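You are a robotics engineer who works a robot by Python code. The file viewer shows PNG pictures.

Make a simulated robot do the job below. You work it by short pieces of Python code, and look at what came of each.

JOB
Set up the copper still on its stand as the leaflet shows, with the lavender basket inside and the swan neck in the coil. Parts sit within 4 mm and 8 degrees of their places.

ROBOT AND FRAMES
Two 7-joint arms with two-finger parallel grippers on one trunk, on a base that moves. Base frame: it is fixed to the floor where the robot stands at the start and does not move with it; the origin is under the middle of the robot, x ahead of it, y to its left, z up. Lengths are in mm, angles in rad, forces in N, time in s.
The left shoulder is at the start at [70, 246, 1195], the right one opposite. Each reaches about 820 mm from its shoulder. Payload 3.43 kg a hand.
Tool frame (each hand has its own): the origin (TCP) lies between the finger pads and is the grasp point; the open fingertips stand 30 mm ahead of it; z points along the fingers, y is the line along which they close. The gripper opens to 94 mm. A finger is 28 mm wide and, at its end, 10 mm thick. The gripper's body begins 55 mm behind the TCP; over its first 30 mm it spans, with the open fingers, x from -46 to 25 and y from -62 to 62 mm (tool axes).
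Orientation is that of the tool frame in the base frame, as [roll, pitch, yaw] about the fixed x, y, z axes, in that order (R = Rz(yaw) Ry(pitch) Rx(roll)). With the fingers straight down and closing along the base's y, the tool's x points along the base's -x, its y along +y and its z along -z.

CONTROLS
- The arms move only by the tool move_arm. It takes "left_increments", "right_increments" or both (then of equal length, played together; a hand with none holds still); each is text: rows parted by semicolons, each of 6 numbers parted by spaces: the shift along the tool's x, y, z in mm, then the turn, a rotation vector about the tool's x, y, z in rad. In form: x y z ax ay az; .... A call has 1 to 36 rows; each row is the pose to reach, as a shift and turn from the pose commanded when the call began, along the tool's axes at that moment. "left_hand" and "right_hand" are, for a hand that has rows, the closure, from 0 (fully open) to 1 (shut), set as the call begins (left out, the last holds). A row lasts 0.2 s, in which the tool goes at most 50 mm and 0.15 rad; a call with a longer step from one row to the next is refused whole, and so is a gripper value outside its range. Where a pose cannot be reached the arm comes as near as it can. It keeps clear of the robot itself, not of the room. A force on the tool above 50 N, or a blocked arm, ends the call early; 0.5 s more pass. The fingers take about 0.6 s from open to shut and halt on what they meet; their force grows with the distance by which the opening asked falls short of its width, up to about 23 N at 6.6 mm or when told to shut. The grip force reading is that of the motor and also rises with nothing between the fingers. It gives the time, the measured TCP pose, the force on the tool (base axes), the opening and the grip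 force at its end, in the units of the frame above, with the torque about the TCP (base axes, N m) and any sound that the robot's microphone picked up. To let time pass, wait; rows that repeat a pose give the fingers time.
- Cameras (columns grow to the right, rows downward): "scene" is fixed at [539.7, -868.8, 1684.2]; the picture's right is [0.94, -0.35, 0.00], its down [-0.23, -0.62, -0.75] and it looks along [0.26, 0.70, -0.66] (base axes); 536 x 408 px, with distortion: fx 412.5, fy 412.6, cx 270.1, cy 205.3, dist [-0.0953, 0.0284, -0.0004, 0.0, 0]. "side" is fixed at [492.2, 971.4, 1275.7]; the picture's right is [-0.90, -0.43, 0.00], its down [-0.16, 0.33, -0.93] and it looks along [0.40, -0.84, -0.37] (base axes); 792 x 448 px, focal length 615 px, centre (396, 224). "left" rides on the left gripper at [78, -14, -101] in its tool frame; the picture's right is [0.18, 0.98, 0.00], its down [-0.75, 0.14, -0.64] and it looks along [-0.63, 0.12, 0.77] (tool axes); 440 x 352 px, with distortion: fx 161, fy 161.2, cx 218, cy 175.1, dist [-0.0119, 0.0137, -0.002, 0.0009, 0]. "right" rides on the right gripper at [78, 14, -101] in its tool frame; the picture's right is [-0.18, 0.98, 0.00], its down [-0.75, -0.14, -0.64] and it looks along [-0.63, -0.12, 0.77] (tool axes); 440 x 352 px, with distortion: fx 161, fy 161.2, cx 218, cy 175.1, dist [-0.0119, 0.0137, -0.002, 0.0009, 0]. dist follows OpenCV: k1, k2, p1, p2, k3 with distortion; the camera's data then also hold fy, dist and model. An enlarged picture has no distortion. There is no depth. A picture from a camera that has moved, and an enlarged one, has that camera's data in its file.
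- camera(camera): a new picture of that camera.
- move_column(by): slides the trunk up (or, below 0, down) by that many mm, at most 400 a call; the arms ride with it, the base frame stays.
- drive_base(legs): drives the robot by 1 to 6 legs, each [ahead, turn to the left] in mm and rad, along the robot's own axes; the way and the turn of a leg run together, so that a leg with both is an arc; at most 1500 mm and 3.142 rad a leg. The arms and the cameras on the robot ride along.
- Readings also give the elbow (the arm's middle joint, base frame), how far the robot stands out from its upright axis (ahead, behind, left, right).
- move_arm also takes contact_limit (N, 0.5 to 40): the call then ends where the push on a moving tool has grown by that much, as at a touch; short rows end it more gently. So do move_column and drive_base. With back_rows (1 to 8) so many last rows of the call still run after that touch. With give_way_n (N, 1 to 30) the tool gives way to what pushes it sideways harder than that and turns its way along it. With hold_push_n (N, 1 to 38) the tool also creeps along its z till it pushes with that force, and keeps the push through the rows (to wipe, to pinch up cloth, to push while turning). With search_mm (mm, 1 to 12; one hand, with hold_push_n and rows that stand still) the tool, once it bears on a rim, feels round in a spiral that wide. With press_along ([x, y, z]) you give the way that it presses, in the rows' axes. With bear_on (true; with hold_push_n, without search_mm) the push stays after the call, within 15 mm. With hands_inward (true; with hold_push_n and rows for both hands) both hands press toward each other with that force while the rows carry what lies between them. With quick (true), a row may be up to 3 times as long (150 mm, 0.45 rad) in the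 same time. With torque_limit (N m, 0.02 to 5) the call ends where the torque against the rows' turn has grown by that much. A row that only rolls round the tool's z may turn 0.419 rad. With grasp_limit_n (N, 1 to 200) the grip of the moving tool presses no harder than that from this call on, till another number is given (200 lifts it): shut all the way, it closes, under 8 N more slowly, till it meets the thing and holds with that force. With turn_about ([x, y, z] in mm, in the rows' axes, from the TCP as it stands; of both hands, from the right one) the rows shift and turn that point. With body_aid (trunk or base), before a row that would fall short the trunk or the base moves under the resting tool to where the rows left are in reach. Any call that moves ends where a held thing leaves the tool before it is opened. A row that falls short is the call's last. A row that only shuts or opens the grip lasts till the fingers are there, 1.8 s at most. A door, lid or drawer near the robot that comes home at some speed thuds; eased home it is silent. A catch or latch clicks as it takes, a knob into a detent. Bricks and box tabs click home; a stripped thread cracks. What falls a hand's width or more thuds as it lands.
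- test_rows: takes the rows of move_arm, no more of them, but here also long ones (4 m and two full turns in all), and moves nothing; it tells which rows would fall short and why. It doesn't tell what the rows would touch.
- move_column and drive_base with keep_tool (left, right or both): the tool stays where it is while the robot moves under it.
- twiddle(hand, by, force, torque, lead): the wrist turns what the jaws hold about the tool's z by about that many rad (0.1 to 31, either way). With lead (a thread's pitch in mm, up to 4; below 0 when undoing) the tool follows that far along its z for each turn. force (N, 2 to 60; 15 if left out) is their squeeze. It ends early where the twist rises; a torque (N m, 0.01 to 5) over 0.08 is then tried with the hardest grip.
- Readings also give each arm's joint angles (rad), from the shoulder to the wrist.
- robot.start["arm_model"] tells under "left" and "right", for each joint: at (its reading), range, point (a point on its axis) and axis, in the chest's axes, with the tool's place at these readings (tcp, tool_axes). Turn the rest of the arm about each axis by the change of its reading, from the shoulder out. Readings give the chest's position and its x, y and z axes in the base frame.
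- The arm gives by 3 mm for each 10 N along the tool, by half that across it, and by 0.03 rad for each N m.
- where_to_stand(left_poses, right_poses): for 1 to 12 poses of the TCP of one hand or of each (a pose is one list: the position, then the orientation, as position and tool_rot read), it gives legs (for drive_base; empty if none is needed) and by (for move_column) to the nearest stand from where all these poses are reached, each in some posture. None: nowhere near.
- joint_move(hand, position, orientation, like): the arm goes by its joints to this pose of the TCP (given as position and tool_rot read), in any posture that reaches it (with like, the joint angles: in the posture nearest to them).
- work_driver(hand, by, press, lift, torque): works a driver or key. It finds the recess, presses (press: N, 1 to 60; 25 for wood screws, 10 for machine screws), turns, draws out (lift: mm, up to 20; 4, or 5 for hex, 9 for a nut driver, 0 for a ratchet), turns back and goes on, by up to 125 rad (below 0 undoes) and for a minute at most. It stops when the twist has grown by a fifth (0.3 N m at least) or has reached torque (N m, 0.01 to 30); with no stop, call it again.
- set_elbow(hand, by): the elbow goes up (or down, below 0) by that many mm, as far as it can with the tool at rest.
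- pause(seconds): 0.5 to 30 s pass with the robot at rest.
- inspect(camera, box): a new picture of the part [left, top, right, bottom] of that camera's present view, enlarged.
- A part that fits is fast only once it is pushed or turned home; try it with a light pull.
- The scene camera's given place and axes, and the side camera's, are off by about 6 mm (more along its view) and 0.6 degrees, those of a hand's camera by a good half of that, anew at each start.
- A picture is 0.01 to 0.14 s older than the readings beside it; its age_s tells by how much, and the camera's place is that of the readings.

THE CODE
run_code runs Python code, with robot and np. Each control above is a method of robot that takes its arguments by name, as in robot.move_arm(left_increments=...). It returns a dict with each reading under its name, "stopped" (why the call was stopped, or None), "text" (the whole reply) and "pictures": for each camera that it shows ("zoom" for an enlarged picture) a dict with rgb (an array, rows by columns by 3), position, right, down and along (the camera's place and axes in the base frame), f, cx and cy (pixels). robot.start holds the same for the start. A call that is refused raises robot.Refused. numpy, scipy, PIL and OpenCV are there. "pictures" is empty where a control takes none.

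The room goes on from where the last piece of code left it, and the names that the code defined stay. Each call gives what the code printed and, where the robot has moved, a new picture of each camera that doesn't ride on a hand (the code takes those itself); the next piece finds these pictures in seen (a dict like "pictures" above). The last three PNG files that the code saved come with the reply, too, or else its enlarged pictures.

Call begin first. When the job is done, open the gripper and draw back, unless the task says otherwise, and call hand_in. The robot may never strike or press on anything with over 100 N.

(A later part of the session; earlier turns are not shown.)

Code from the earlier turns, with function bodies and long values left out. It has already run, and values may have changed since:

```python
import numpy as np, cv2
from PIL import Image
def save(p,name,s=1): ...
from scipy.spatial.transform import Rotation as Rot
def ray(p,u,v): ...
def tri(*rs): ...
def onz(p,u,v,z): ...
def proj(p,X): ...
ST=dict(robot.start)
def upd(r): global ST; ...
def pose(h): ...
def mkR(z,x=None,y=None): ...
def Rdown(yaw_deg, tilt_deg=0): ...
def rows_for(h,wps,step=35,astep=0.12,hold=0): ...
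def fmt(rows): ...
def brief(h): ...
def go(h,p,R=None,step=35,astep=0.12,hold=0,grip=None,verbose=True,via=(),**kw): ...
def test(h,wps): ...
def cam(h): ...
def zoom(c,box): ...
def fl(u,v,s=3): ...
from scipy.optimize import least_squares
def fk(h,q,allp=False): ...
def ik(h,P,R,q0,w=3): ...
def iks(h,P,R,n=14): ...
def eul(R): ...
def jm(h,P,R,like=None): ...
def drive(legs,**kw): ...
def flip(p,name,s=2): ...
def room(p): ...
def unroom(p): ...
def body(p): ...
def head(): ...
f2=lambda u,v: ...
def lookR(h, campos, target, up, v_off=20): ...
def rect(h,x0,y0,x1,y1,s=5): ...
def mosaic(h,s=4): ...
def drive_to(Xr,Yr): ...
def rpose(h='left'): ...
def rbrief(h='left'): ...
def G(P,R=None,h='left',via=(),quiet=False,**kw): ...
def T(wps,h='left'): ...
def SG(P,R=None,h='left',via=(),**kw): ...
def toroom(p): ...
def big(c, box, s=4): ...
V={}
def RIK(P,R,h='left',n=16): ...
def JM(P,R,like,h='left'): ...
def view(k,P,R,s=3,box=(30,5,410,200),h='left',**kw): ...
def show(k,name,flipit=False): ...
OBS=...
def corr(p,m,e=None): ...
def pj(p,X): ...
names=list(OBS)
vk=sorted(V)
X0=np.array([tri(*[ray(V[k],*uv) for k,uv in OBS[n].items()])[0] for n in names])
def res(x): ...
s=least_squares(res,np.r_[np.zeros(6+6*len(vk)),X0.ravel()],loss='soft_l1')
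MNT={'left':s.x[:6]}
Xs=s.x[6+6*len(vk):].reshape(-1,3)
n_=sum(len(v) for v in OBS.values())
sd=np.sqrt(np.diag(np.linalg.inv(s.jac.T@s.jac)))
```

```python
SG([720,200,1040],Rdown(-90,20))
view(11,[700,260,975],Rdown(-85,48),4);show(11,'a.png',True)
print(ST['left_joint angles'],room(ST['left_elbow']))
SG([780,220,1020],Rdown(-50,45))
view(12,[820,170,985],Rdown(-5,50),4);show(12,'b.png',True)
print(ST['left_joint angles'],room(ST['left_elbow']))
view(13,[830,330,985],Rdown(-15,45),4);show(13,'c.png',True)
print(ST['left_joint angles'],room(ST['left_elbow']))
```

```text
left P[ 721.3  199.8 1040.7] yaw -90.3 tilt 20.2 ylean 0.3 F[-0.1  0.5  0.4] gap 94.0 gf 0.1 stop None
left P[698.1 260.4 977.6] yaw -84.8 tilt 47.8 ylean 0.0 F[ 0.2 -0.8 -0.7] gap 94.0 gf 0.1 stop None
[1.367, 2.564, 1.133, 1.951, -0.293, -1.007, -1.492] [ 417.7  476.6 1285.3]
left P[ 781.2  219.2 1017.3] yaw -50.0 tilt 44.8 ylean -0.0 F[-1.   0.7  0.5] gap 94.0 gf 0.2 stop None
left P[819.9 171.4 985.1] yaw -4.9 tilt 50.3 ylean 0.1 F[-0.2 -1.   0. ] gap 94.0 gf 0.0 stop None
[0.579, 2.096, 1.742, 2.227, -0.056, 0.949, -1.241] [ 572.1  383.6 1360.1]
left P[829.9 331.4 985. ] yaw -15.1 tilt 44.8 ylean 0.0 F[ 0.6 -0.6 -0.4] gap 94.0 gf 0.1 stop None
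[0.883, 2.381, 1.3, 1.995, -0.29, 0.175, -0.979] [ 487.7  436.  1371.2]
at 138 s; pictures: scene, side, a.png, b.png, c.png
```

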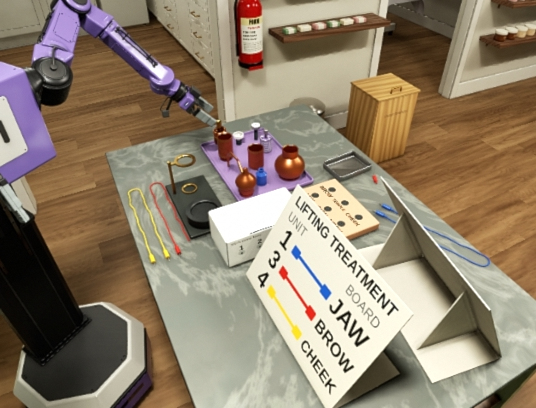

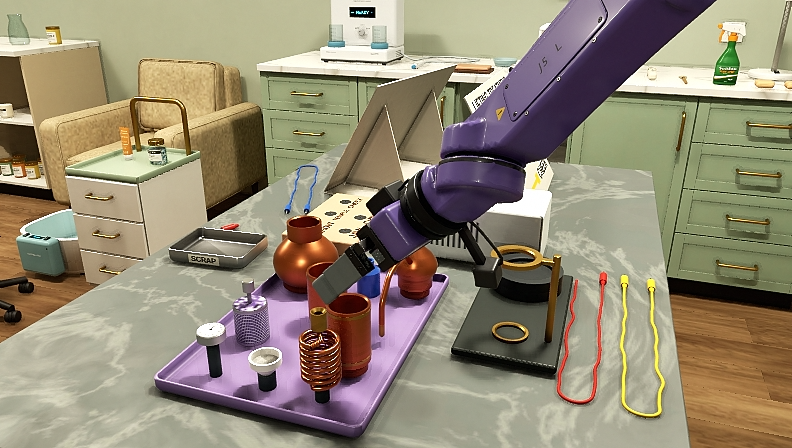

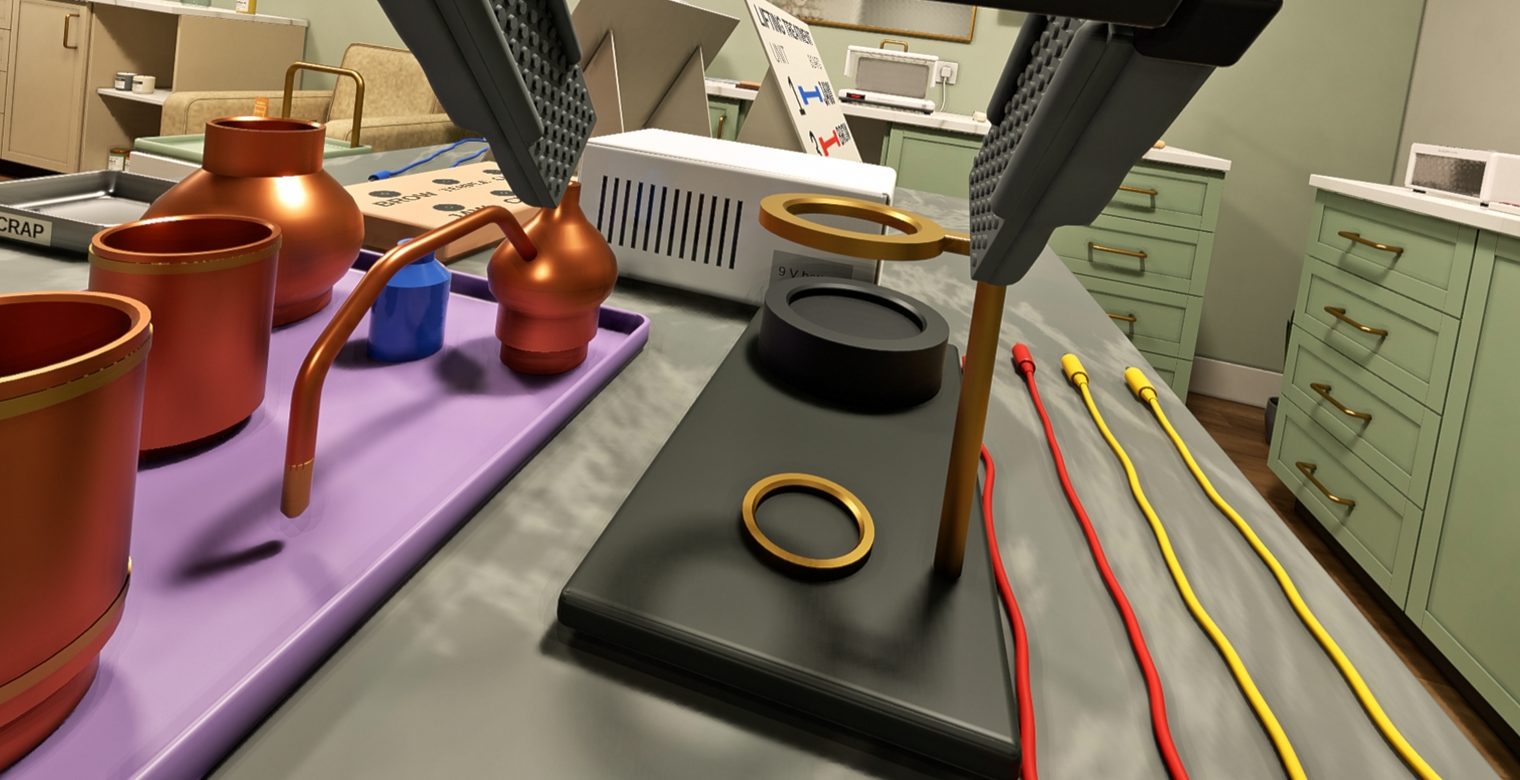

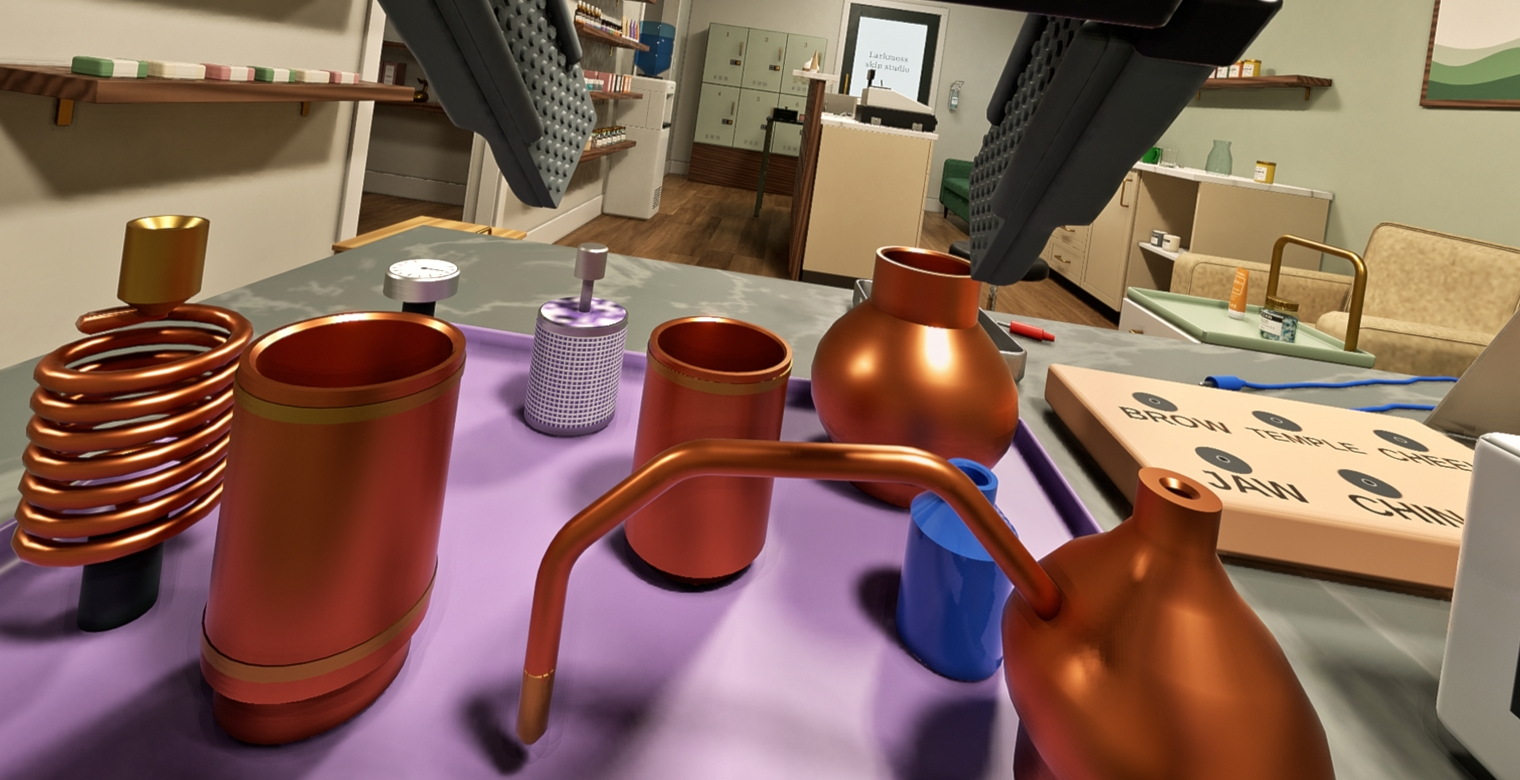

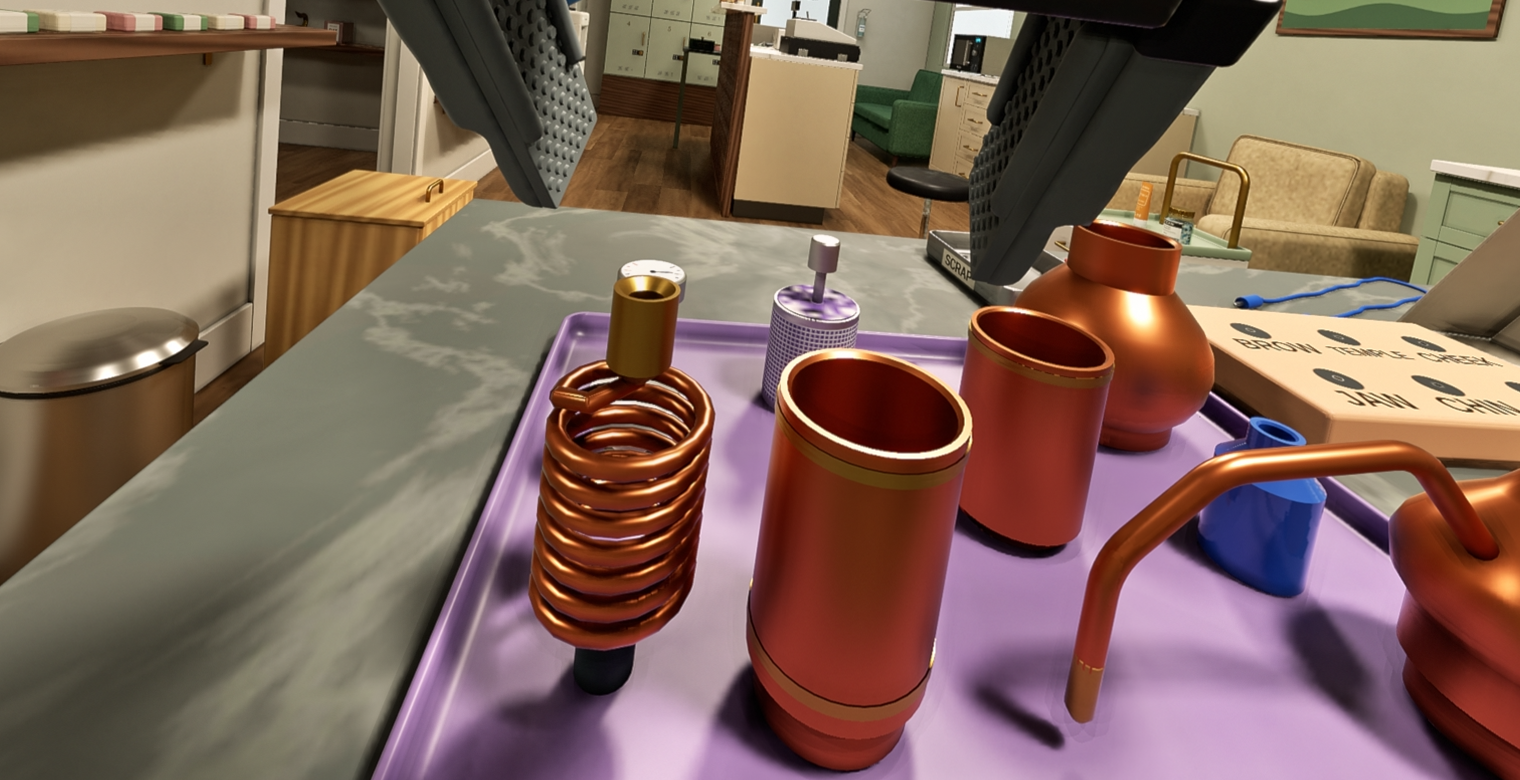

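```python
G([850,300,1060],Rdown(-20,25))
F=lambda u,v:(1519-u,779-v)
OBS['thermo'][12]=F(423,268);OBS['thermo'][13]=F(653,271)
OBS['knob'][12]=F(593,247);OBS['knob'][13]=F(825,239)
OBS['coil'][12]=F(167,221);OBS['coil'][13]=F(647,289)
OBS['cap'][12]=F(1180,490);OBS['bottle'][13]=F(1277,431)
OBS['jaw'][12]=F(1223,460);OBS['jaw'][13]=F(1338,379);OBS['brow'][12]=F(1155,401);OBS['brow'][13]=F(1252,330);OBS['brow'][11]=F(387,194)
OBS['chin'][12]=F(1370,484);OBS['chin'][13]=F(1436,385);OBS['temple'][12]=F(1276,421);OBS['temple'][13]=F(1338,337)
OBS['sring'][11]=F(807,519)
vk=sorted(V)
s=least_squares(res,np.r_[MNT['left'],np.zeros(6*len(vk)),Xs.ravel()],loss='soft_l1')
MNT={'left':s.x[:6]};print(s.x[:6].round(2));print(s.x[6:6+6*len(vk)].reshape(-1,6).round(1))
Xs=s.x[6+6*len(vk):].reshape(-1,3);n_=sum(len(v) for v in OBS.values())
print('rms',np.sqrt(np.mean(s.fun[:2*n_]**2)))
sd=np.sqrt(np.diag(np.linalg.inv(s.jac.T@s.jac)));print(sd[:6].round(2))
for n,b,c in zip(names,Xs,sd[6+6*len(vk):].reshape(-1,3)):print(n,b.round(1),c.round(1))
EV={k:s.x[6+6*i:12+6*i] for i,k in enumerate(vk)}
C={k:corr(V[k],MNT['left'],EV[k]) for k in vk}
def circfit(obs,r0,X0=None):
    # obs: list of (camera, [(u,v),...]) points on a horizontal circle
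    rays=[ray(c,u,v) for c,pts in obs for u,v in pts]
    O=np.array([r[0] for r in rays]);Dd=np.array([r[1] for r in rays])
    def f(x):
        P=O+Dd*((x[2]-O[:,2])/Dd[:,2])[:,None];d=P[:,:2]-x[:2];n=np.linalg.norm(d,axis=1)
        nn=np.c_[d/n[:,None],np.zeros(len(d))];tt=np.c_[-nn[:,1],nn[:,0],nn[:,2]]
        m=np.cross(Dd,tt);m/=np.linalg.norm(m,axis=1)[:,None]
        return (n-x[3])*np.abs((m*nn).sum(1))
    s=least_squares(f,np.r_[X0,r0],loss='soft_l1',f_scale=0.3);return s.x.round(1),round(float(np.sqrt(np.mean(s.fun**2))),2)
CI={}
def cf(n,d,X0,r0): 
    CI[n],e=circfit([(C[k],v) for k,v in d.items()],r0,X0);print(n,CI[n],e)
cf('cup',{2:[(988,300),(1058,375),(1181,245),(1120,182)],3:[(299,130),(440,281),(355,42)],4:[(754,270),(838,358),(936,245),(855,165)],5:[(727,565),(787,612),(848,565)],6:[(416,165),(545,317),(616,235)],12:[F(650,340),F(792,357),F(710,317)],13:[F(971,318),F(1113,360),F(1010,307)]},[945,180,885],28)
cf('col',{5:[(607,300),(697,398),(780,310),(690,212)],6:[(809,375),(885,447),(980,355)],7:[(1074,540),(1130,575),(1232,495)],3:[(790,106),(690,20)],13:[F(778,392),F(972,425),F(845,349)],12:[F(466,340),F(370,312),F(240,368)]},[880,275,900],26)
cf('pot',{2:[(687,508),(757,568),(827,512),(760,452)],3:[(7,335),(160,460),(206,425),(55,303)],4:[(800,588),(865,628),(920,590),(860,552)],7:[(535,648),(600,687),(645,660)],12:[F(876,252),F(905,246)],11:[F(206,123),F(325,126)]},[1030,85,915],25)
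cf('ring',{1:[(458,180),(577,326),(685,180)],8:[(887,345),(990,449),(1169,265)],9:[(510,280),(675,450),(785,315)],10:[(678,455),(600,540),(452,410)],11:[F(760,204),F(810,193),F(943,237)]},[685,152,938],32)
cf('sring',{1:[(536,183),(596,257),(591,111)],5:[(193,328),(288,410),(318,380),(222,304)],9:[(765,185),(705,265),(692,94)],10:[(568,292),(686,315),(618,238)],11:[F(741,510),F(795,473),F(874,530)]},[685,152,821],22)
cf('burner',{1:[(48,90),(268,333),(350,220)],8:[(560,327),(677,175),(322,60)],9:[(655,627),(736,555),(620,456)],10:[(764,545),(985,525),(888,447),(860,624)],11:[F(766,293),F(948,332),F(835,278)]},[685,12,848],48)
```

```text
left P[ 851.  296. 1058.] yaw -20.1 tilt 24.8 ylean -0.1 F[-0.1  0.9  0.2] gap 94.0 gf 0.0 stop None
[ 0.61  0.7  -4.54  2.72 -4.11  0.86]
[[ 0.   0.3  0.  -3.5  0.   0.9]
 [-0.6 -0.3  0.2  1.6 -1.3 -0.8]
 [ 0.2  0.  -0.2  0.4  0.4  0.7]
 [-0.3 -0.1  0.2  1.  -1.6 -0.3]
 [-0.  -0.2 -0.3  1.6  0.6 -0.4]
 [ 0.2  0.1 -0.  -0.2  1.6  0.9]
 [-0.1  0.1  0.  -0.6 -2.7 -0.9]
 [-0.1  0.   0.3 -0.5 -0.8  1.8]
 [-0.  -0.1 -0.2  0.7 -0.1 -2.3]
 [ 0.2  0.1 -0.   0.5  1.   1.2]
 [ 0.1  0.1 -0.  -1.3  1.9  1. ]
 [ 0.1  0.  -0.  -0.5 -0.  -2. ]
 [-0.  -0.1  0.  -0.1 -0.2 -0.2]]
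rms 0.5786803396061373
[0.43 0.78 0.61 1.99 1.79 1.4 ]
bottle [921.7  82.4 863.3] [0.5 0.5 1. ]
cap [851.8  55.8 906.2] [0.4 0.4 0.8]
thermo [1030.7  349.2  870.8] [0.7 0.6 1. ]
jaw [1033.8  -88.2  832.5] [1.1 1.1 1.3]
brow [1098.7  -89.   833.1] [1.5 1.1 1.4]
chin [1033.  -163.3  832.3] [1.3 1.5 1.4]
temple [1097.7 -164.1  832.8] [1.6 1.6 1.5]
knob [1029.7  259.4  895.9] [0.6 0.5 0.9]
coil [880.2 351.  924.8] [0.4 0.4 0.8]
post [633.  151.8 945.2] [0.5 0.5 1.1]
sring [685.3 152.  820.8] [0.5 0.5 1. ]
yel [ 488.5 -115.3  809.2] [2.9 3.9 3.9]
cup [948.7 180.  886.8  29.2] 0.38
col [873.3 281.1 899.5  28.2] 0.25
pot [1032.5   80.6  914.5   28. ] 0.46
ring [685.2 151.4 938.   34. ] 0.27
sring [685.6 151.4 822.1  24.9] 0.6
burner [682.7  -3.1 849.7  55.6] 0.53
at 139 s; pictures: scene, side
```

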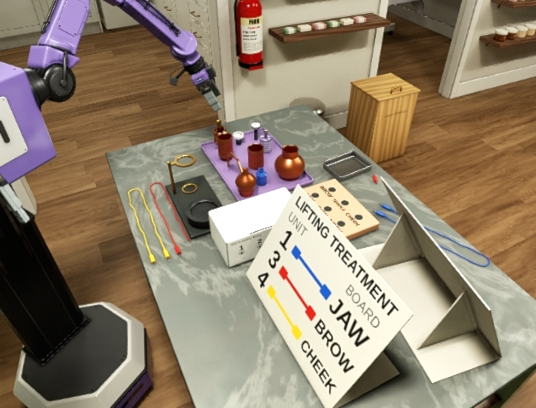

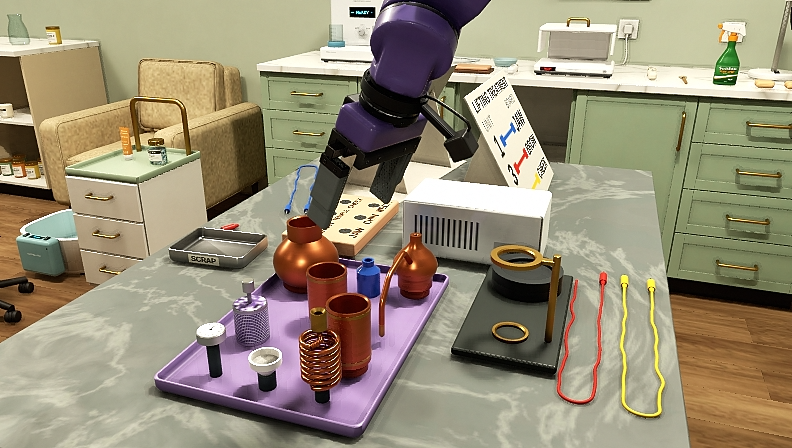

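```python
SG([850,200,1150],Rdown(-20,15))
VS=big('side',[180,205,580,425],4);save(VS,'a.png')
VC=big('scene',[150,105,320,245],6);save(VC,'b.png')
```

```text
left P[ 847.9  202.2 1151.9] yaw -19.9 tilt 15.4 ylean -0.0 F[0.6 0.  1. ] gap 94.0 gf 0.1 stop None
at 140 s; pictures: scene, side, a.png, b.png
```

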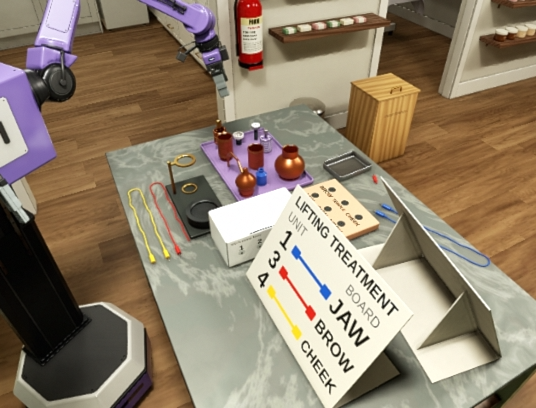

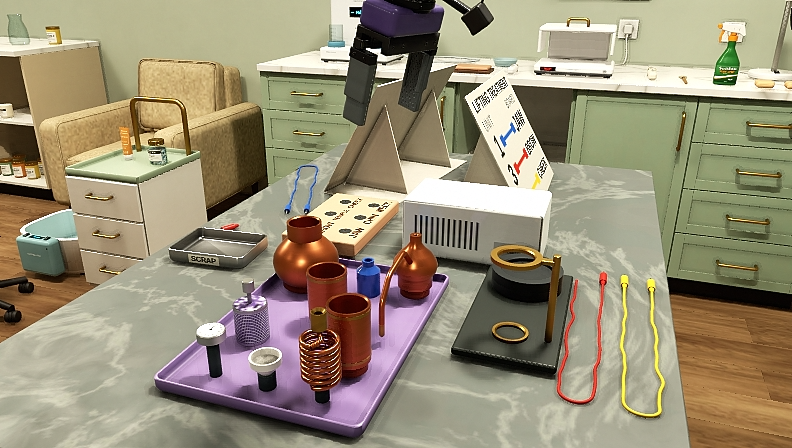

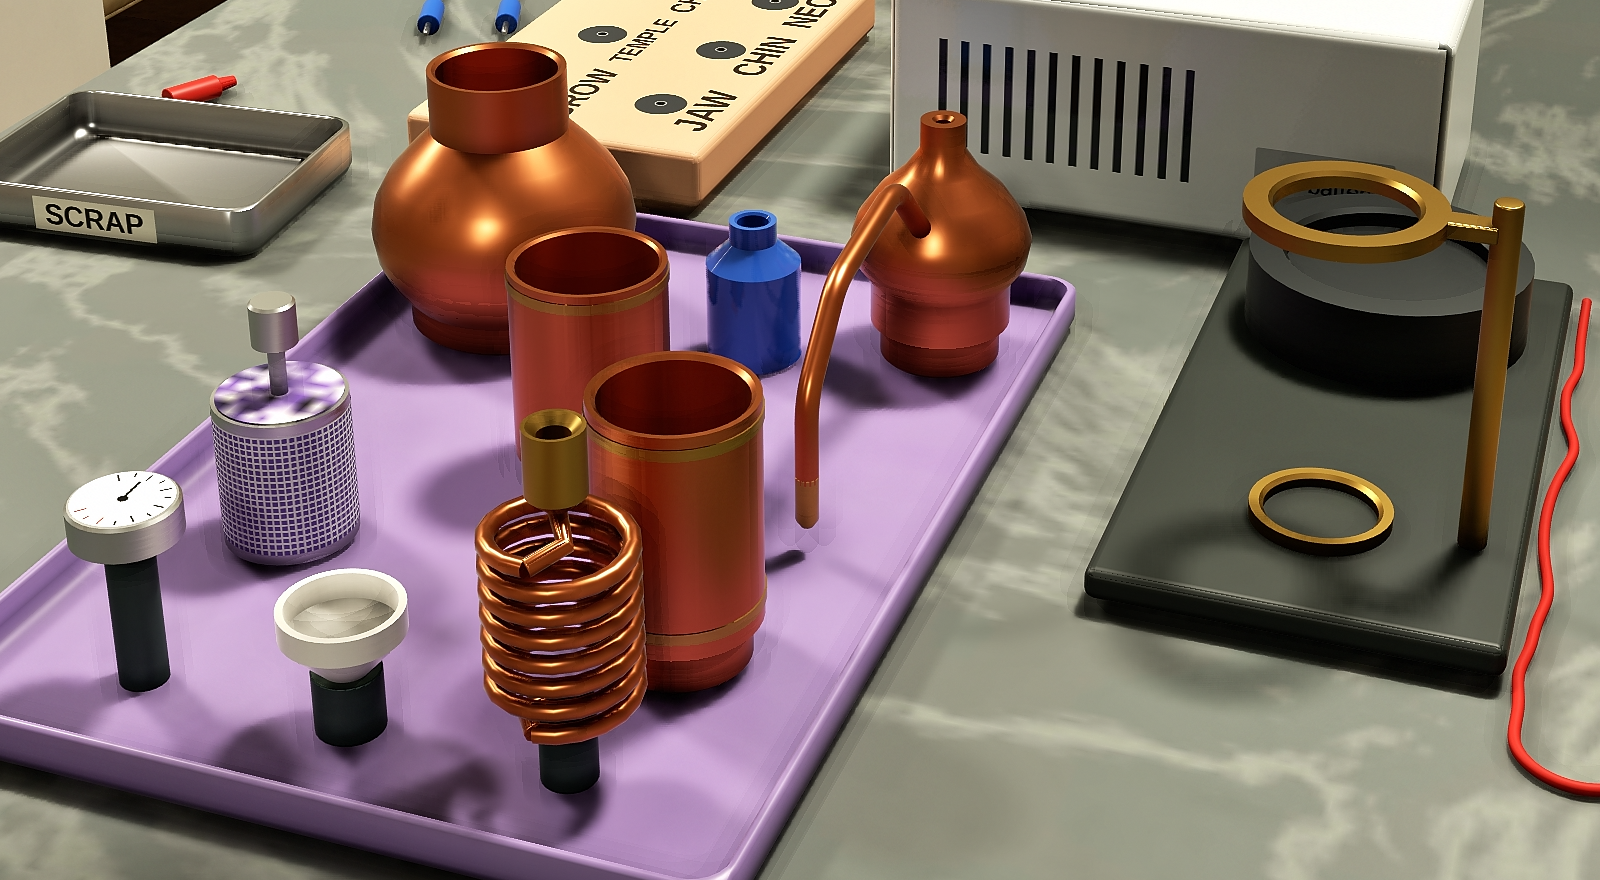

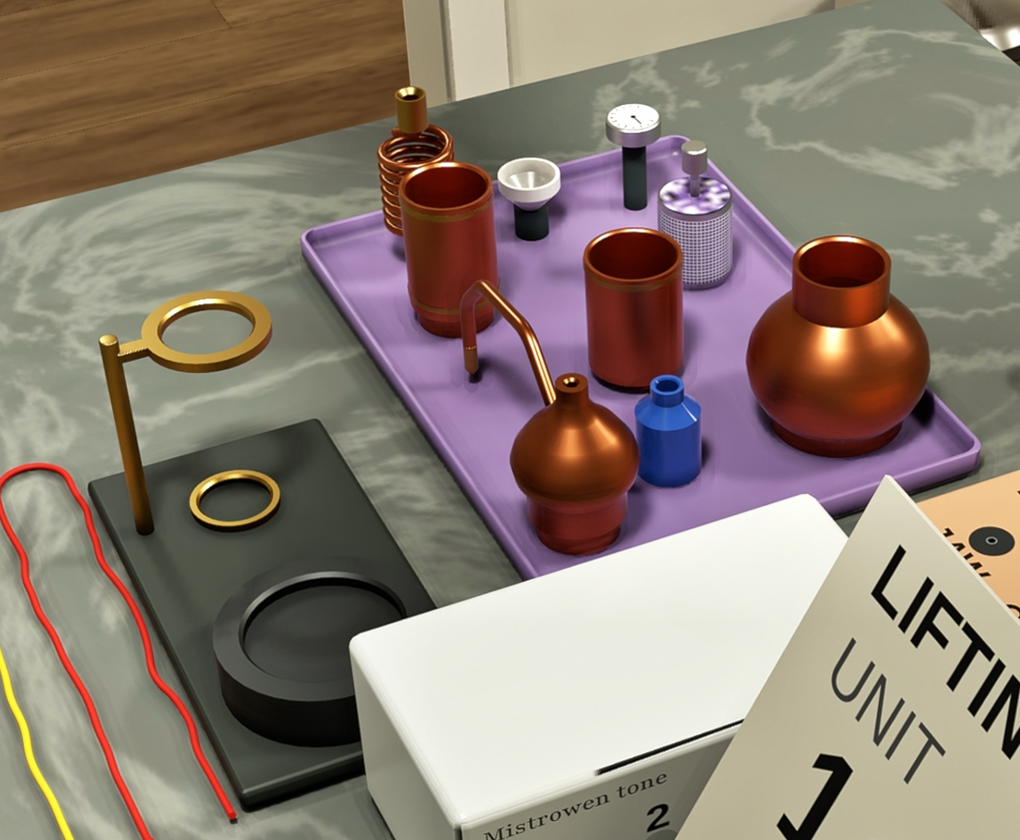

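```python
PT=dict(zip(names,Xs));
for n in CI: PT['c_'+n]=CI[n][:3]
oS={'bottle':(753,219),'cap':(944,119.5),'thermo':(122.5,498),'jaw':(660,104),'brow':(602,34),'chin':(721,49),'knob':(272,299),'coil':(553.5,427.5),'post':(1509,205),'sring':(1320.5,505.5),'c_cup':(587.5,261.5),'c_col':(673.5,394.5),'c_pot':(496.5,66.5),'c_ring':(1346.5,204)}
oC={'bottle':(667,385),'cap':(571,382),'thermo':(633,118.5),'jaw':(991,541),'knob':(694.5,146),'coil':(409.5,94),'post':(108,342),'sring':(234.5,497.5),'c_cup':(633,255.5),'c_col':(446,187),'c_pot':(841.5,263),'c_ring':(206.5,326.5)}
for c,Vv,o in(('side',VS,oS),('scene',VC,oC)):
    P=np.array([PT[n] for n in o]);U=np.array(list(o.values()))
    s_=least_squares(lambda m:np.r_[((pj(corr(Vv,m),P)-U)/1.5).ravel(),m/np.r_[8,8,12,12,12,12]],np.zeros(6),loss='soft_l1')
    MNT[c]=s_.x;print(c,s_.x.round(1),dict(zip(o,(pj(corr(Vv,s_.x),P)-U).round(1).tolist())))
CS=corr(VS,MNT['side']);CC=corr(VC,MNT['scene'])
def sil(c,u,v,ax):
    # silhouette point of a body of revolution with vertical axis at ax -> (r,z)
    o,d=ray(c,u,v);t=((np.array(ax[:2])-o[:2])@d[:2])/(d[:2]@d[:2]);P=o+d*t
    return round(float(np.linalg.norm(P[:2]-ax[:2])),1),round(float(P[2]),1)
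def front(c,u,v,ax,r):
    o,d=ray(c,u,v);a=d[:2]@d[:2];b=2*(o[:2]-ax[:2])@d[:2];cc=(o[:2]-ax[:2])@(o[:2]-ax[:2])-r*r
    t=(-b-np.sqrt(max(b*b-4*a*cc,0)))/2/a;return round(float(o[2]+d[2]*t),1)
b=PT['bottle'];print('bottle',sil(CS,707,290,b),sil(CS,801,290,b),sil(CS,730,230,b),sil(CS,776,230,b),'bottom',front(CC,670,486,b,18),'shoulder',front(CS,753,281,b,18))
fu,e=tri(ray(CS,341,606),ray(CC,529,176.5),ray(C[3],897,301),ray(C[5],1010,126),ray(C[6],796,512));print('funnel',fu,e);PT['funnel']=fu
print(sil(CS,275,625,fu),sil(CS,409,615,fu),'rim bottom',front(CS,343,669,fu,18),'holder',sil(CS,313,705,fu),sil(CS,386,700,fu),'floor',front(CS,351,746,fu,10),'holder top',front(CS,349,691,fu,10))
b=PT['thermo'];print('thermo',sil(CS,65,520,b),sil(CS,185,510,b),front(CS,128,564,b,16),sil(CS,110,620,b),'floor',front(CS,146,692,b,7))
b=PT['coil'];print('coil',sil(CS,521,460,b),sil(CS,587,460,b),front(CS,556,510,b,9),sil(CS,476,545,b),sil(CS,642,540,b),'coil bottom',front(CS,565,745,b,22),'floor',front(CS,570,794,b,8))
b=PT['knob'];print('basket',sil(CS,248,320,b),sil(CS,297,320,b),front(CS,274,353,b,7.5),sil(CS,215,460,b),sil(CS,355,460,b),'top',front(CS,282,425,b,22),'floor',front(CS,292,567,b,22))
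b=PT['c_col'];print('col',sil(CS,765,520,b),'step',front(CS,680,661,b,28),'floor',front(CS,680,693,b,24),sil(CS,753,660,b))
b=PT['c_pot'];print('pot',sil(CS,372,225,b),sil(CS,636,210,b),'neck bottom',front(CS,499,154,b,28),sil(CS,413,315,b),'floor',front(CC,835,455,b,36))
b=PT['cap'];print('cap',sil(CS,1031,235,b),sil(CS,872,305,b),sil(CS,1009,305,b),sil(CS,881,345,b),sil(CS,999,345,b),'step',front(CS,940,346,b,28),'floor',front(CS,940,377,b,24),sil(CS,920,135,b))
tip,e=tri(ray(CS,807,528),ray(CC,473,375),ray(C[11],*F(292,517)),ray(C[12],*F(531,743)),ray(C[13],*F(1082,722)));print('tip',tip,e,np.linalg.norm(tip[:2]-b[:2]),np.degrees(np.arctan2(*(tip-b)[1::-1])))
print('stand dist',np.linalg.norm(CI['ring'][:2]-CI['burner'][:2]),np.degrees(np.arctan2(*(CI['ring']-CI['burner'])[1::-1])))
b=PT['post'];print('base top',front(CS,1472,550,b,4.5),'ring bottom',front(CS,1346,263,CI['ring'],34),'sring',sil(CS,1248,503,PT['sring']),sil(CS,1262,503,PT['sring']),'ring in',sil(CS,1270,203,CI['ring']))
```

```text
side [ 3.6 -2.1 -6.8 -6.5  5.  -4.8] {'bottle': [1.3, 2.6], 'cap': [1.0, 0.2], 'thermo': [0.5, -1.3], 'jaw': [1.5, -2.2], 'brow': [-64.4, 49.0], 'chin': [0.1, -0.8], 'knob': [-0.6, 1.5], 'coil': [0.6, -0.1], 'post': [0.5, -0.5], 'sring': [-1.6, 1.9], 'c_cup': [-0.0, -0.0], 'c_col': [-0.7, 0.6], 'c_pot': [-0.1, -1.1], 'c_ring': [-0.5, -2.2]}
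scene [ 4.1  1.  -8.8  9.7 -1.4 -0.7] {'bottle': [-0.8, 1.7], 'cap': [-0.6, 1.5], 'thermo': [-0.0, -2.1], 'jaw': [1.3, 0.5], 'knob': [-0.6, 0.5], 'coil': [-0.0, 1.0], 'post': [0.5, -1.4], 'sring': [0.6, 0.6], 'c_cup': [-0.4, -0.6], 'c_col': [0.0, -0.2], 'c_pot': [-0.1, -1.3], 'c_ring': [0.2, -0.6]}
bottle (19.2, 833.6) (18.4, 833.0) (9.7, 859.8) (8.5, 859.5) bottom 806.1 shoulder 846.1
funnel [955.2 350.3 846.7] [1.1, 0.7, 1.3, 1.4, 0.4]
(20.2, 844.6) (19.9, 841.9) rim bottom 837.5 holder (11.2, 813.5) (11.0, 811.6) floor 803.5 holder top 823.8
thermo (17.8, 866.2) (18.0, 862.7) 856.3 (8.4, 827.2) floor 802.7
coil (9.8, 915.0) (8.9, 913.5) 903.1 (23.9, 888.3) (23.9, 886.0) coil bottom 831.9 floor 803.5
basket (8.3, 889.6) (7.9, 887.5) 879.8 (23.8, 837.5) (23.4, 830.6) top 859.9 floor 803.9
col (28.4, 853.5) step 820.0 floor 805.1 (24.0, 800.0)
pot (53.5, 848.8) (54.0, 848.4) neck bottom 887.9 (39.6, 806.0) floor 804.3
cap (35.0, 857.9) (27.9, 824.9) (27.2, 826.3) (24.1, 806.7) (23.7, 808.0) step 821.6 floor 805.6 (9.6, 899.5)
tip [854.3 210.  812.4] [0.0, 0.1, 1.3, 0.2, 1.3] 154.17048508474628 89.08805551692276
stand dist 154.52022521340047 89.07296473022782
base top 817.2 ring bottom 931.9 sring (24.5, 819.7) (19.6, 820.2) ring in (24.7, 935.3)
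at 140 s; pictures: none, as the robot has not moved
```

```python
Pq=np.array([800,300,1060.]);los=Pq+[0,0,60]-CS['position'];los/=np.linalg.norm(los)
Rq=mkR(np.array([0,0,-1.])-los*(-los[2]),y=-los)
SG(Pq,Rq)
def overlay_tool(c,h,name,ypl=0):
    P,R=rpose(h);im=c['rgb'].copy()
    for x in range(-60,101,20):
        a,b=pj(c,[P+R@[x,ypl,-220],P+R@[x,ypl,40]]);cv2.line(im,tuple(a.astype(int)),tuple(b.astype(int)),(255,255,0) if x else (255,0,0),1);cv2.putText(im,str(x),tuple(b.astype(int)),0,0.5,(255,0,0),1)
    for z in range(-220,41,20):
        a,b=pj(c,[P+R@[-60,ypl,z],P+R@[100,ypl,z]]);cv2.line(im,tuple(a.astype(int)),tuple(b.astype(int)),(255,255,0) if z else (255,0,0),1);cv2.putText(im,str(z),tuple(b.astype(int)),0,0.5,(255,0,0),1)
    Image.fromarray(im).save(name)
def bigc(c,box,s): return corr(big(c,box,s),MNT[c])
Sd=corr(toroom(robot.camera(camera='side')['pictures']['side']),MNT['side']);Sc=corr(toroom(robot.camera(camera='scene')['pictures']['scene']),MNT['scene'])
print(pj(Sd,[Pq,Pq+Rq@[100,0,-220],Pq+Rq@[-60,0,40]]))
u,v=pj(Sd,Pq)[0]
c=bigc('side',[u-75,max(v-215,0),u+125,v+45],4);overlay_tool(c,'left','a.png')
```

```text
left P[ 802.2  300.1 1061.5] yaw 17.7 tilt -0.3 ylean 14.0 F[ 0.2  0.1 -1.2] gap 94.0 gf 0.1 stop None
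[[400.33636807 193.54065972]
 [498.10586631 -15.76689482]
 [345.59880876 229.21517213]]
at 142 s; pictures: scene, side, a.png
```

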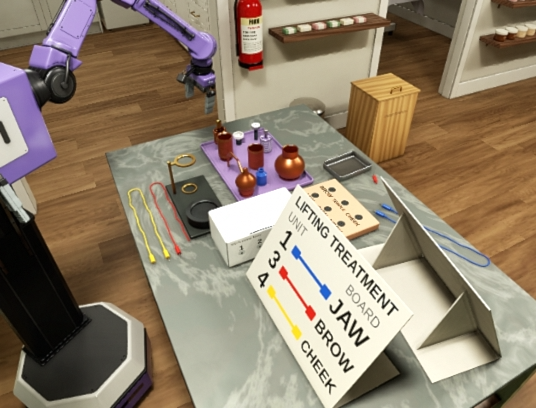

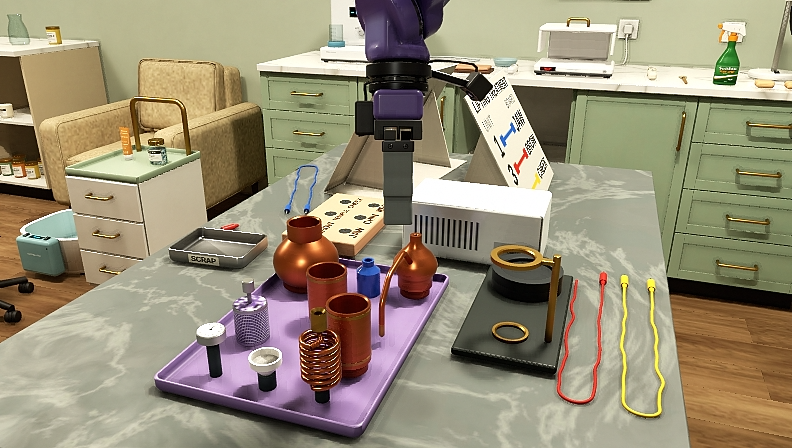

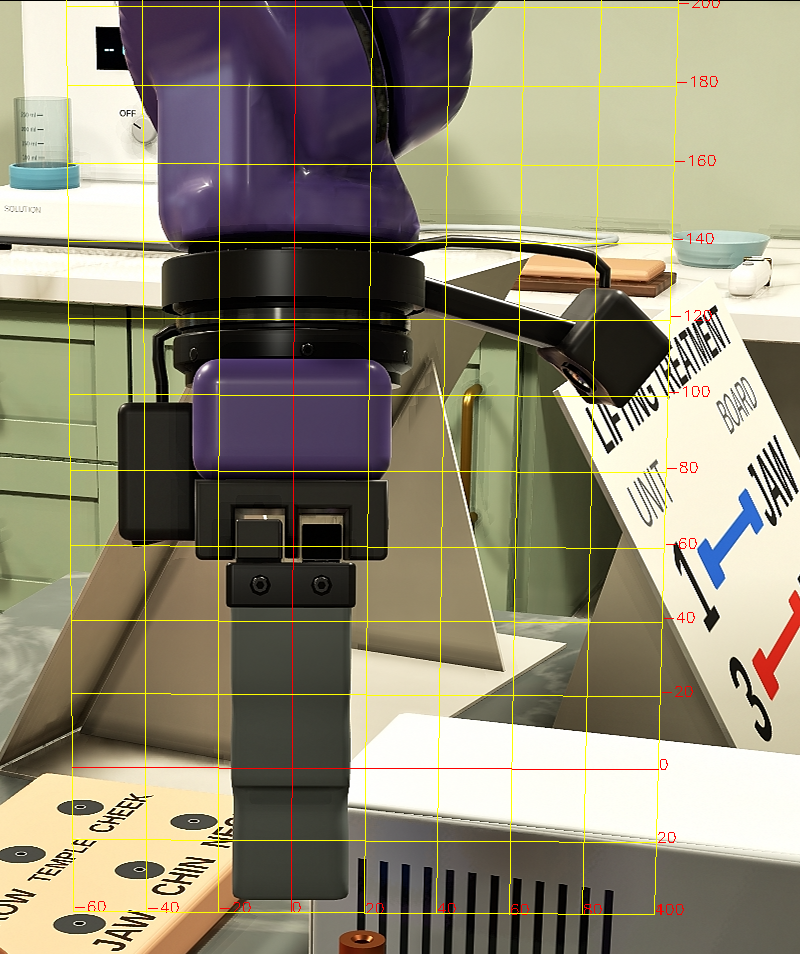

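```python
def err(P,R,h='left'):
    p,r=rpose(h);return np.array(P)-p,np.degrees(Rot.from_matrix(R@r.T).as_rotvec())
def fine(P,R,h='left',tol=0.5,atol=0.3,n=3,**kw):
    for i in range(n):
        e,a=err(P,R,h)
        if np.linalg.norm(e)<tol and np.linalg.norm(a)<atol: break
        G(P,R,h,hold=2,quiet=True,**kw)
    e,a=err(P,R,h);print('fine',i,e.round(2),a.round(2),rbrief(h))
def grip(c,h='left',n=5,**kw):
    r=upd(robot.move_arm(**{h+'_increments':'; '.join(['0 0 0 0 0 0']*n),h+'_hand':float(c)},**kw));print(rbrief(h));return r
def gapc(g): return 1-g/94
def tcp(point,R,d): return np.array(point,float)-R[:,2]*d
UP=np.array([0,0,1.])
Rb=Rdown(0,8);Pb=tcp([921.7,82.4,835],Rb,17)
print(T([(Pb+UP*100,Rb),(Pb,Rb)]))
SG(Pb+UP*100,Rb,grip=gapc(58))
G(Pb+UP*55,Rb,step=15);fine(Pb+UP*55,Rb)
def draw(c,circles=(),pts=(),name='a.png',flipit=False,col=(0,255,0)):
    im=c['rgb'].copy();t=np.linspace(0,2*np.pi,73)
    for x,y,z,r in circles:
        uv=pj(c,np.c_[x+r*np.cos(t),y+r*np.sin(t),z+0*t])
        for p in uv: 
            if np.all(np.abs(p)<1e4): cv2.circle(im,(int(round(p[0]*8)),int(round(p[1]*8))),9,col,-1,cv2.LINE_AA,3)
    for p in pts:
        u,v=pj(c,np.array(p,float))[0];cv2.drawMarker(im,(int(round(u)),int(round(v))),(255,0,0),0,14,1)
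    if flipit: im=im[::-1,::-1]
    if name: Image.fromarray(im).save(name)
    return im
c=bigc('left',[130,30,310,190],4);draw(c,[(921.7,82.4,863.3,9),(921.7,82.4,846,18.8)],flipit=True)
```

```text
every row is in reach
left P[916.5  82.4 951.8] yaw -0.2 tilt 8.0 ylean 0.5 F[-0.6 -0.  -0.4] gap 58.0 gf 0.1 stop None
left P[921.5  83.6 906.2] yaw -0.0 tilt 8.1 ylean -0.1 F[ 0.1 -0.1  0.4] gap 58.0 gf 0.1 stop None
fine 2 [-0.92  1.   -1.47] [0.15 0.19 0.08] left P[920.3  81.4 908.3] yaw -0.1 tilt 8.2 ylean -0.1 F[-0.8  0.6  0.3] gap 58.0 gf 0.1 stop None
at 148 s; pictures: scene, side, a.png
```

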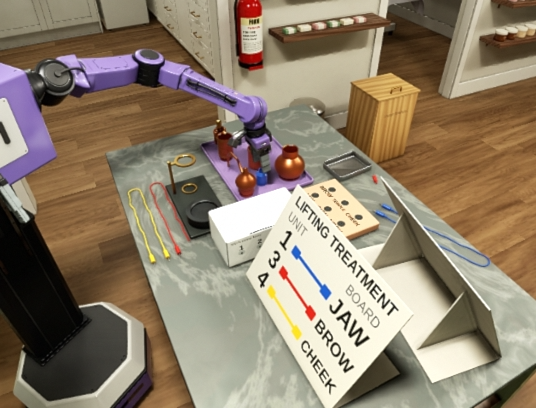

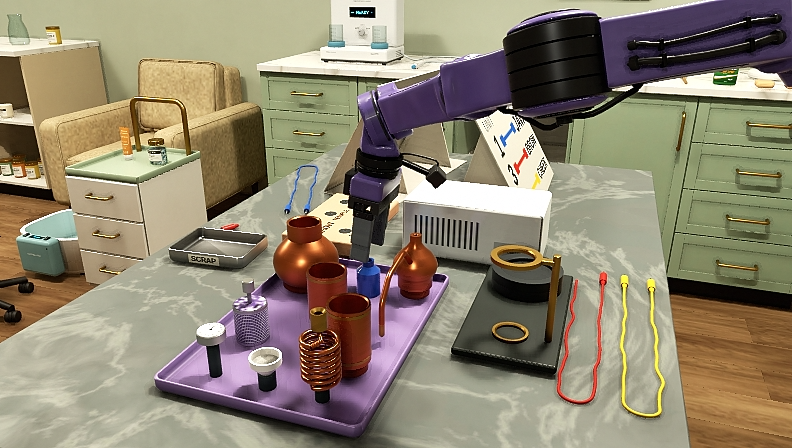

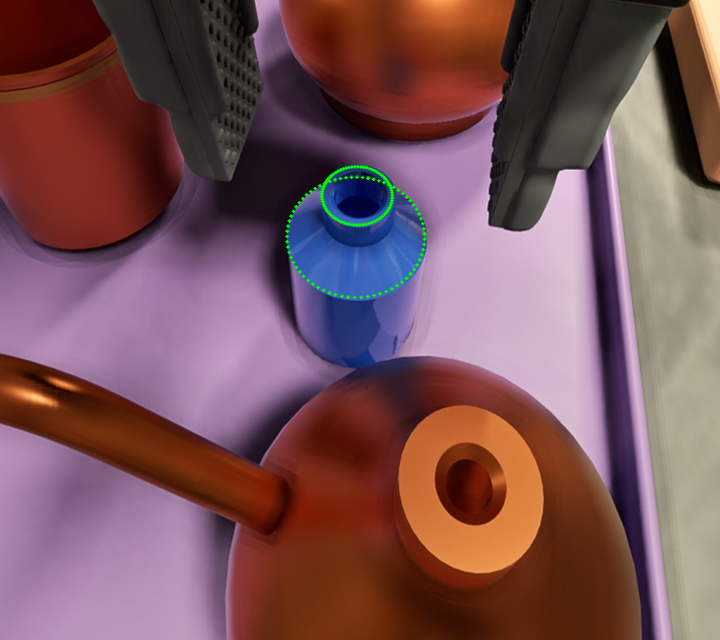

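```python
def rel(d,h='left',n=1,hold=2,rv=(0,0,0),quiet=False,**kw):
    P,R=rpose(h);dl=R.T@np.array(d,float);a=R.T@np.array(rv,float)
    rows=[np.r_[dl*i/n,a*i/n] for i in range(1,n+1)];rows+=[rows[-1]]*hold
    r=upd(robot.move_arm(**{h+'_increments':fmt(rows)},**kw));P2,R2=rpose(h)
    if not quiet: print('asked',np.round(d,2),'got',(P2-P).round(2),rbrief(h))
    return r
for d in ([0,0,0],[0,0,0],[0,1,0],[0,0,0],[0,-1,0],[1,0,0],[-1,0,0],[0,0,-1],[0,0,-1],[0,0,1]): rel(d)
upd(robot.pause(seconds=1));print(rbrief())
```

```text
asked [0 0 0] got [ 0.12  0.19 -0.2 ] left P[920.4  81.6 908.1] yaw -0.1 tilt 8.2 ylean -0.1 F[0.5 0.5 0.5] gap 58.0 gf 0.0 stop None
asked [0 0 0] got [0.  0.  0.1] left P[920.4  81.6 908.2] yaw -0.1 tilt 8.2 ylean -0.1 F[ 0.6  0.2 -0.6] gap 58.0 gf 0.0 stop None
asked [0 1 0] got [-0.31  1.55 -1.1 ] left P[920.1  83.1 907.1] yaw -0.1 tilt 8.2 ylean -0.1 F[ 0.1 -0.2 -0.9] gap 58.0 gf 0.0 stop None
asked [0 0 0] got [ 0.1  -0.01  0.1 ] left P[920.2  83.1 907.2] yaw -0.1 tilt 8.2 ylean -0.1 F[-0.2  0.4 -0.3] gap 58.0 gf 0.0 stop None
asked [ 0 -1  0] got [-0.59 -2.24 -0.6 ] left P[919.6  80.9 906.6] yaw -0.1 tilt 8.2 ylean -0.1 F[-0.3 -0.6  0.2] gap 58.0 gf 0.1 stop None
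asked [1 0 0] got [0.16 0.48 0.5 ] left P[919.8  81.4 907.1] yaw -0.1 tilt 8.3 ylean -0.1 F[ 0.5 -1.2 -0.3] gap 58.0 gf 0.1 stop None
asked [-1  0  0] got [-0.54  1.28  0.2 ] left P[919.2  82.6 907.3] yaw 0.0 tilt 8.1 ylean -0.1 F[0.1 0.1 0.1] gap 58.0 gf 0.0 stop None
asked [ 0  0 -1] got [ 1.82 -1.54 -1.8 ] left P[921.   81.1 905.5] yaw 0.0 tilt 8.1 ylean -0.1 F[-0.2  0.1  0. ] gap 58.0 gf 0.0 stop None
asked [ 0  0 -1] got [ 0.31  0.06 -0.4 ] left P[921.3  81.2 905.1] yaw 0.0 tilt 8.1 ylean -0.1 F[ 1.  -0.1  0. ] gap 58.0 gf 0.2 stop None
asked [0 0 1] got [ 0.09 -0.11  0.8 ] left P[921.4  81.1 905.9] yaw -0.1 tilt 8.3 ylean -0.1 F[-0.6 -0.  -0.2] gap 58.0 gf 0.1 stop None
left P[921.4  81.2 906. ] yaw -0.0 tilt 8.3 ylean -0.1 F[-0.4 -0.  -0.2] gap 58.0 gf 0.1 stop None
at 157 s; pictures: scene, side
```

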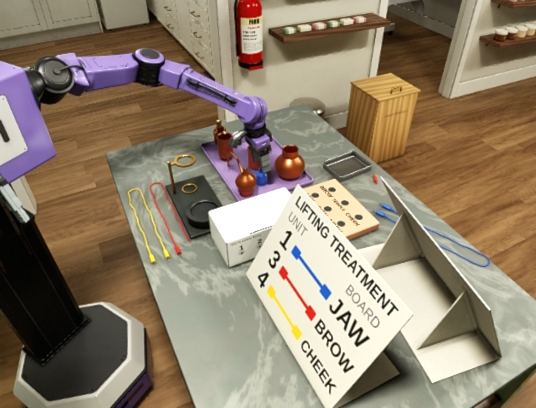

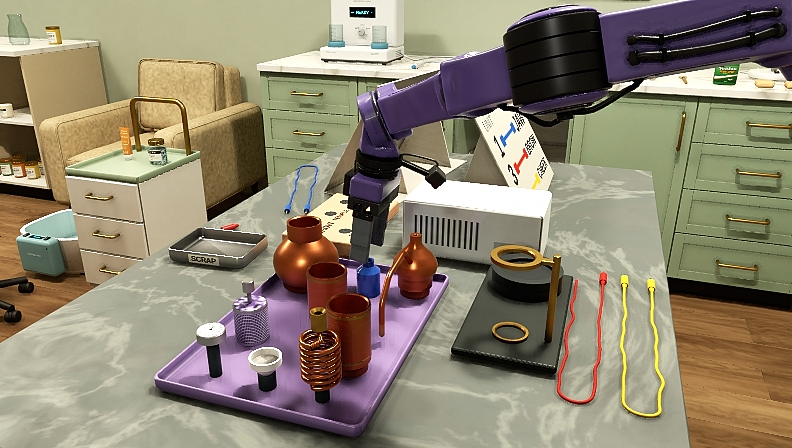

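```python
def gray(c): return cv2.cvtColor(c['rgb'],cv2.COLOR_RGB2GRAY).astype(np.float32)
def track(a,b,box):
    x0,y0,x1,y1=box;m=cv2.matchTemplate(b,a[y0:y1,x0:x1],cv2.TM_CCOEFF_NORMED);_,mx,_,(i,j)=cv2.minMaxLoc(m)
    dx=0.5*(m[j,i-1]-m[j,i+1])/(m[j,i-1]-2*m[j,i]+m[j,i+1]);dy=0.5*(m[j-1,i]-m[j+1,i])/(m[j-1,i]-2*m[j,i]+m[j+1,i])
    return np.array([i+dx-x0,j+dy-y0])
bx=[305,180,437,255]
z0=zoom('side',bx);c0=corr(toroom(z0),MNT['side']);P0=rpose()[0];uv=pj(c0,P0+[0,0,55])[0];print(uv);save(z0,'a.png')
tb=[int(uv[0]-60),int(uv[1]-60),int(uv[0]+60),int(uv[1]+80)];acc=np.zeros(3);sc=c0['f']/((P0-c0['position'])@c0['along'])
for d in ([1,0,0],[-1,0,0],[0,0,1],[0,0,-1],[-2,0,0],[2,0,0],[0,0,3],[0,0,-3]):
    rel(d,quiet=True);acc+=d;z=zoom('side',bx)
    print('cmd',((pj(c0,P0+acc)-pj(c0,P0))[0]/sc).round(2),'read',((pj(c0,rpose()[0])-pj(c0,P0))[0]/sc).round(2),'seen',(track(gray(z0),gray(z),tb)/sc).round(2))
```

```text
[380.4178329  131.52150655]
cmd [-0.94 -0.13] read [-0.01 -0.37] seen [-0.93  0.04]
cmd [0. 0.] read [0.98 0.11] seen [0.52 0.23]
cmd [-0.01 -0.92] read [ 0.84 -1.89] seen [ 0.35 -0.56]
cmd [0. 0.] read [ 1.54 -0.75] seen [0.9  0.54]
cmd [1.87 0.26] read [2.96 0.71] seen [2.75 0.22]
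cmd [0. 0.] read [0.73 0.25] seen [0.48 0.3 ]
cmd [-0.03 -2.77] read [-0.7  -2.49] seen [ 0.44 -2.56]
cmd [0. 0.] read [ 1.94 -0.08] seen [ 0.81 -0.11]
at 162 s; pictures: scene, side, a.png
```

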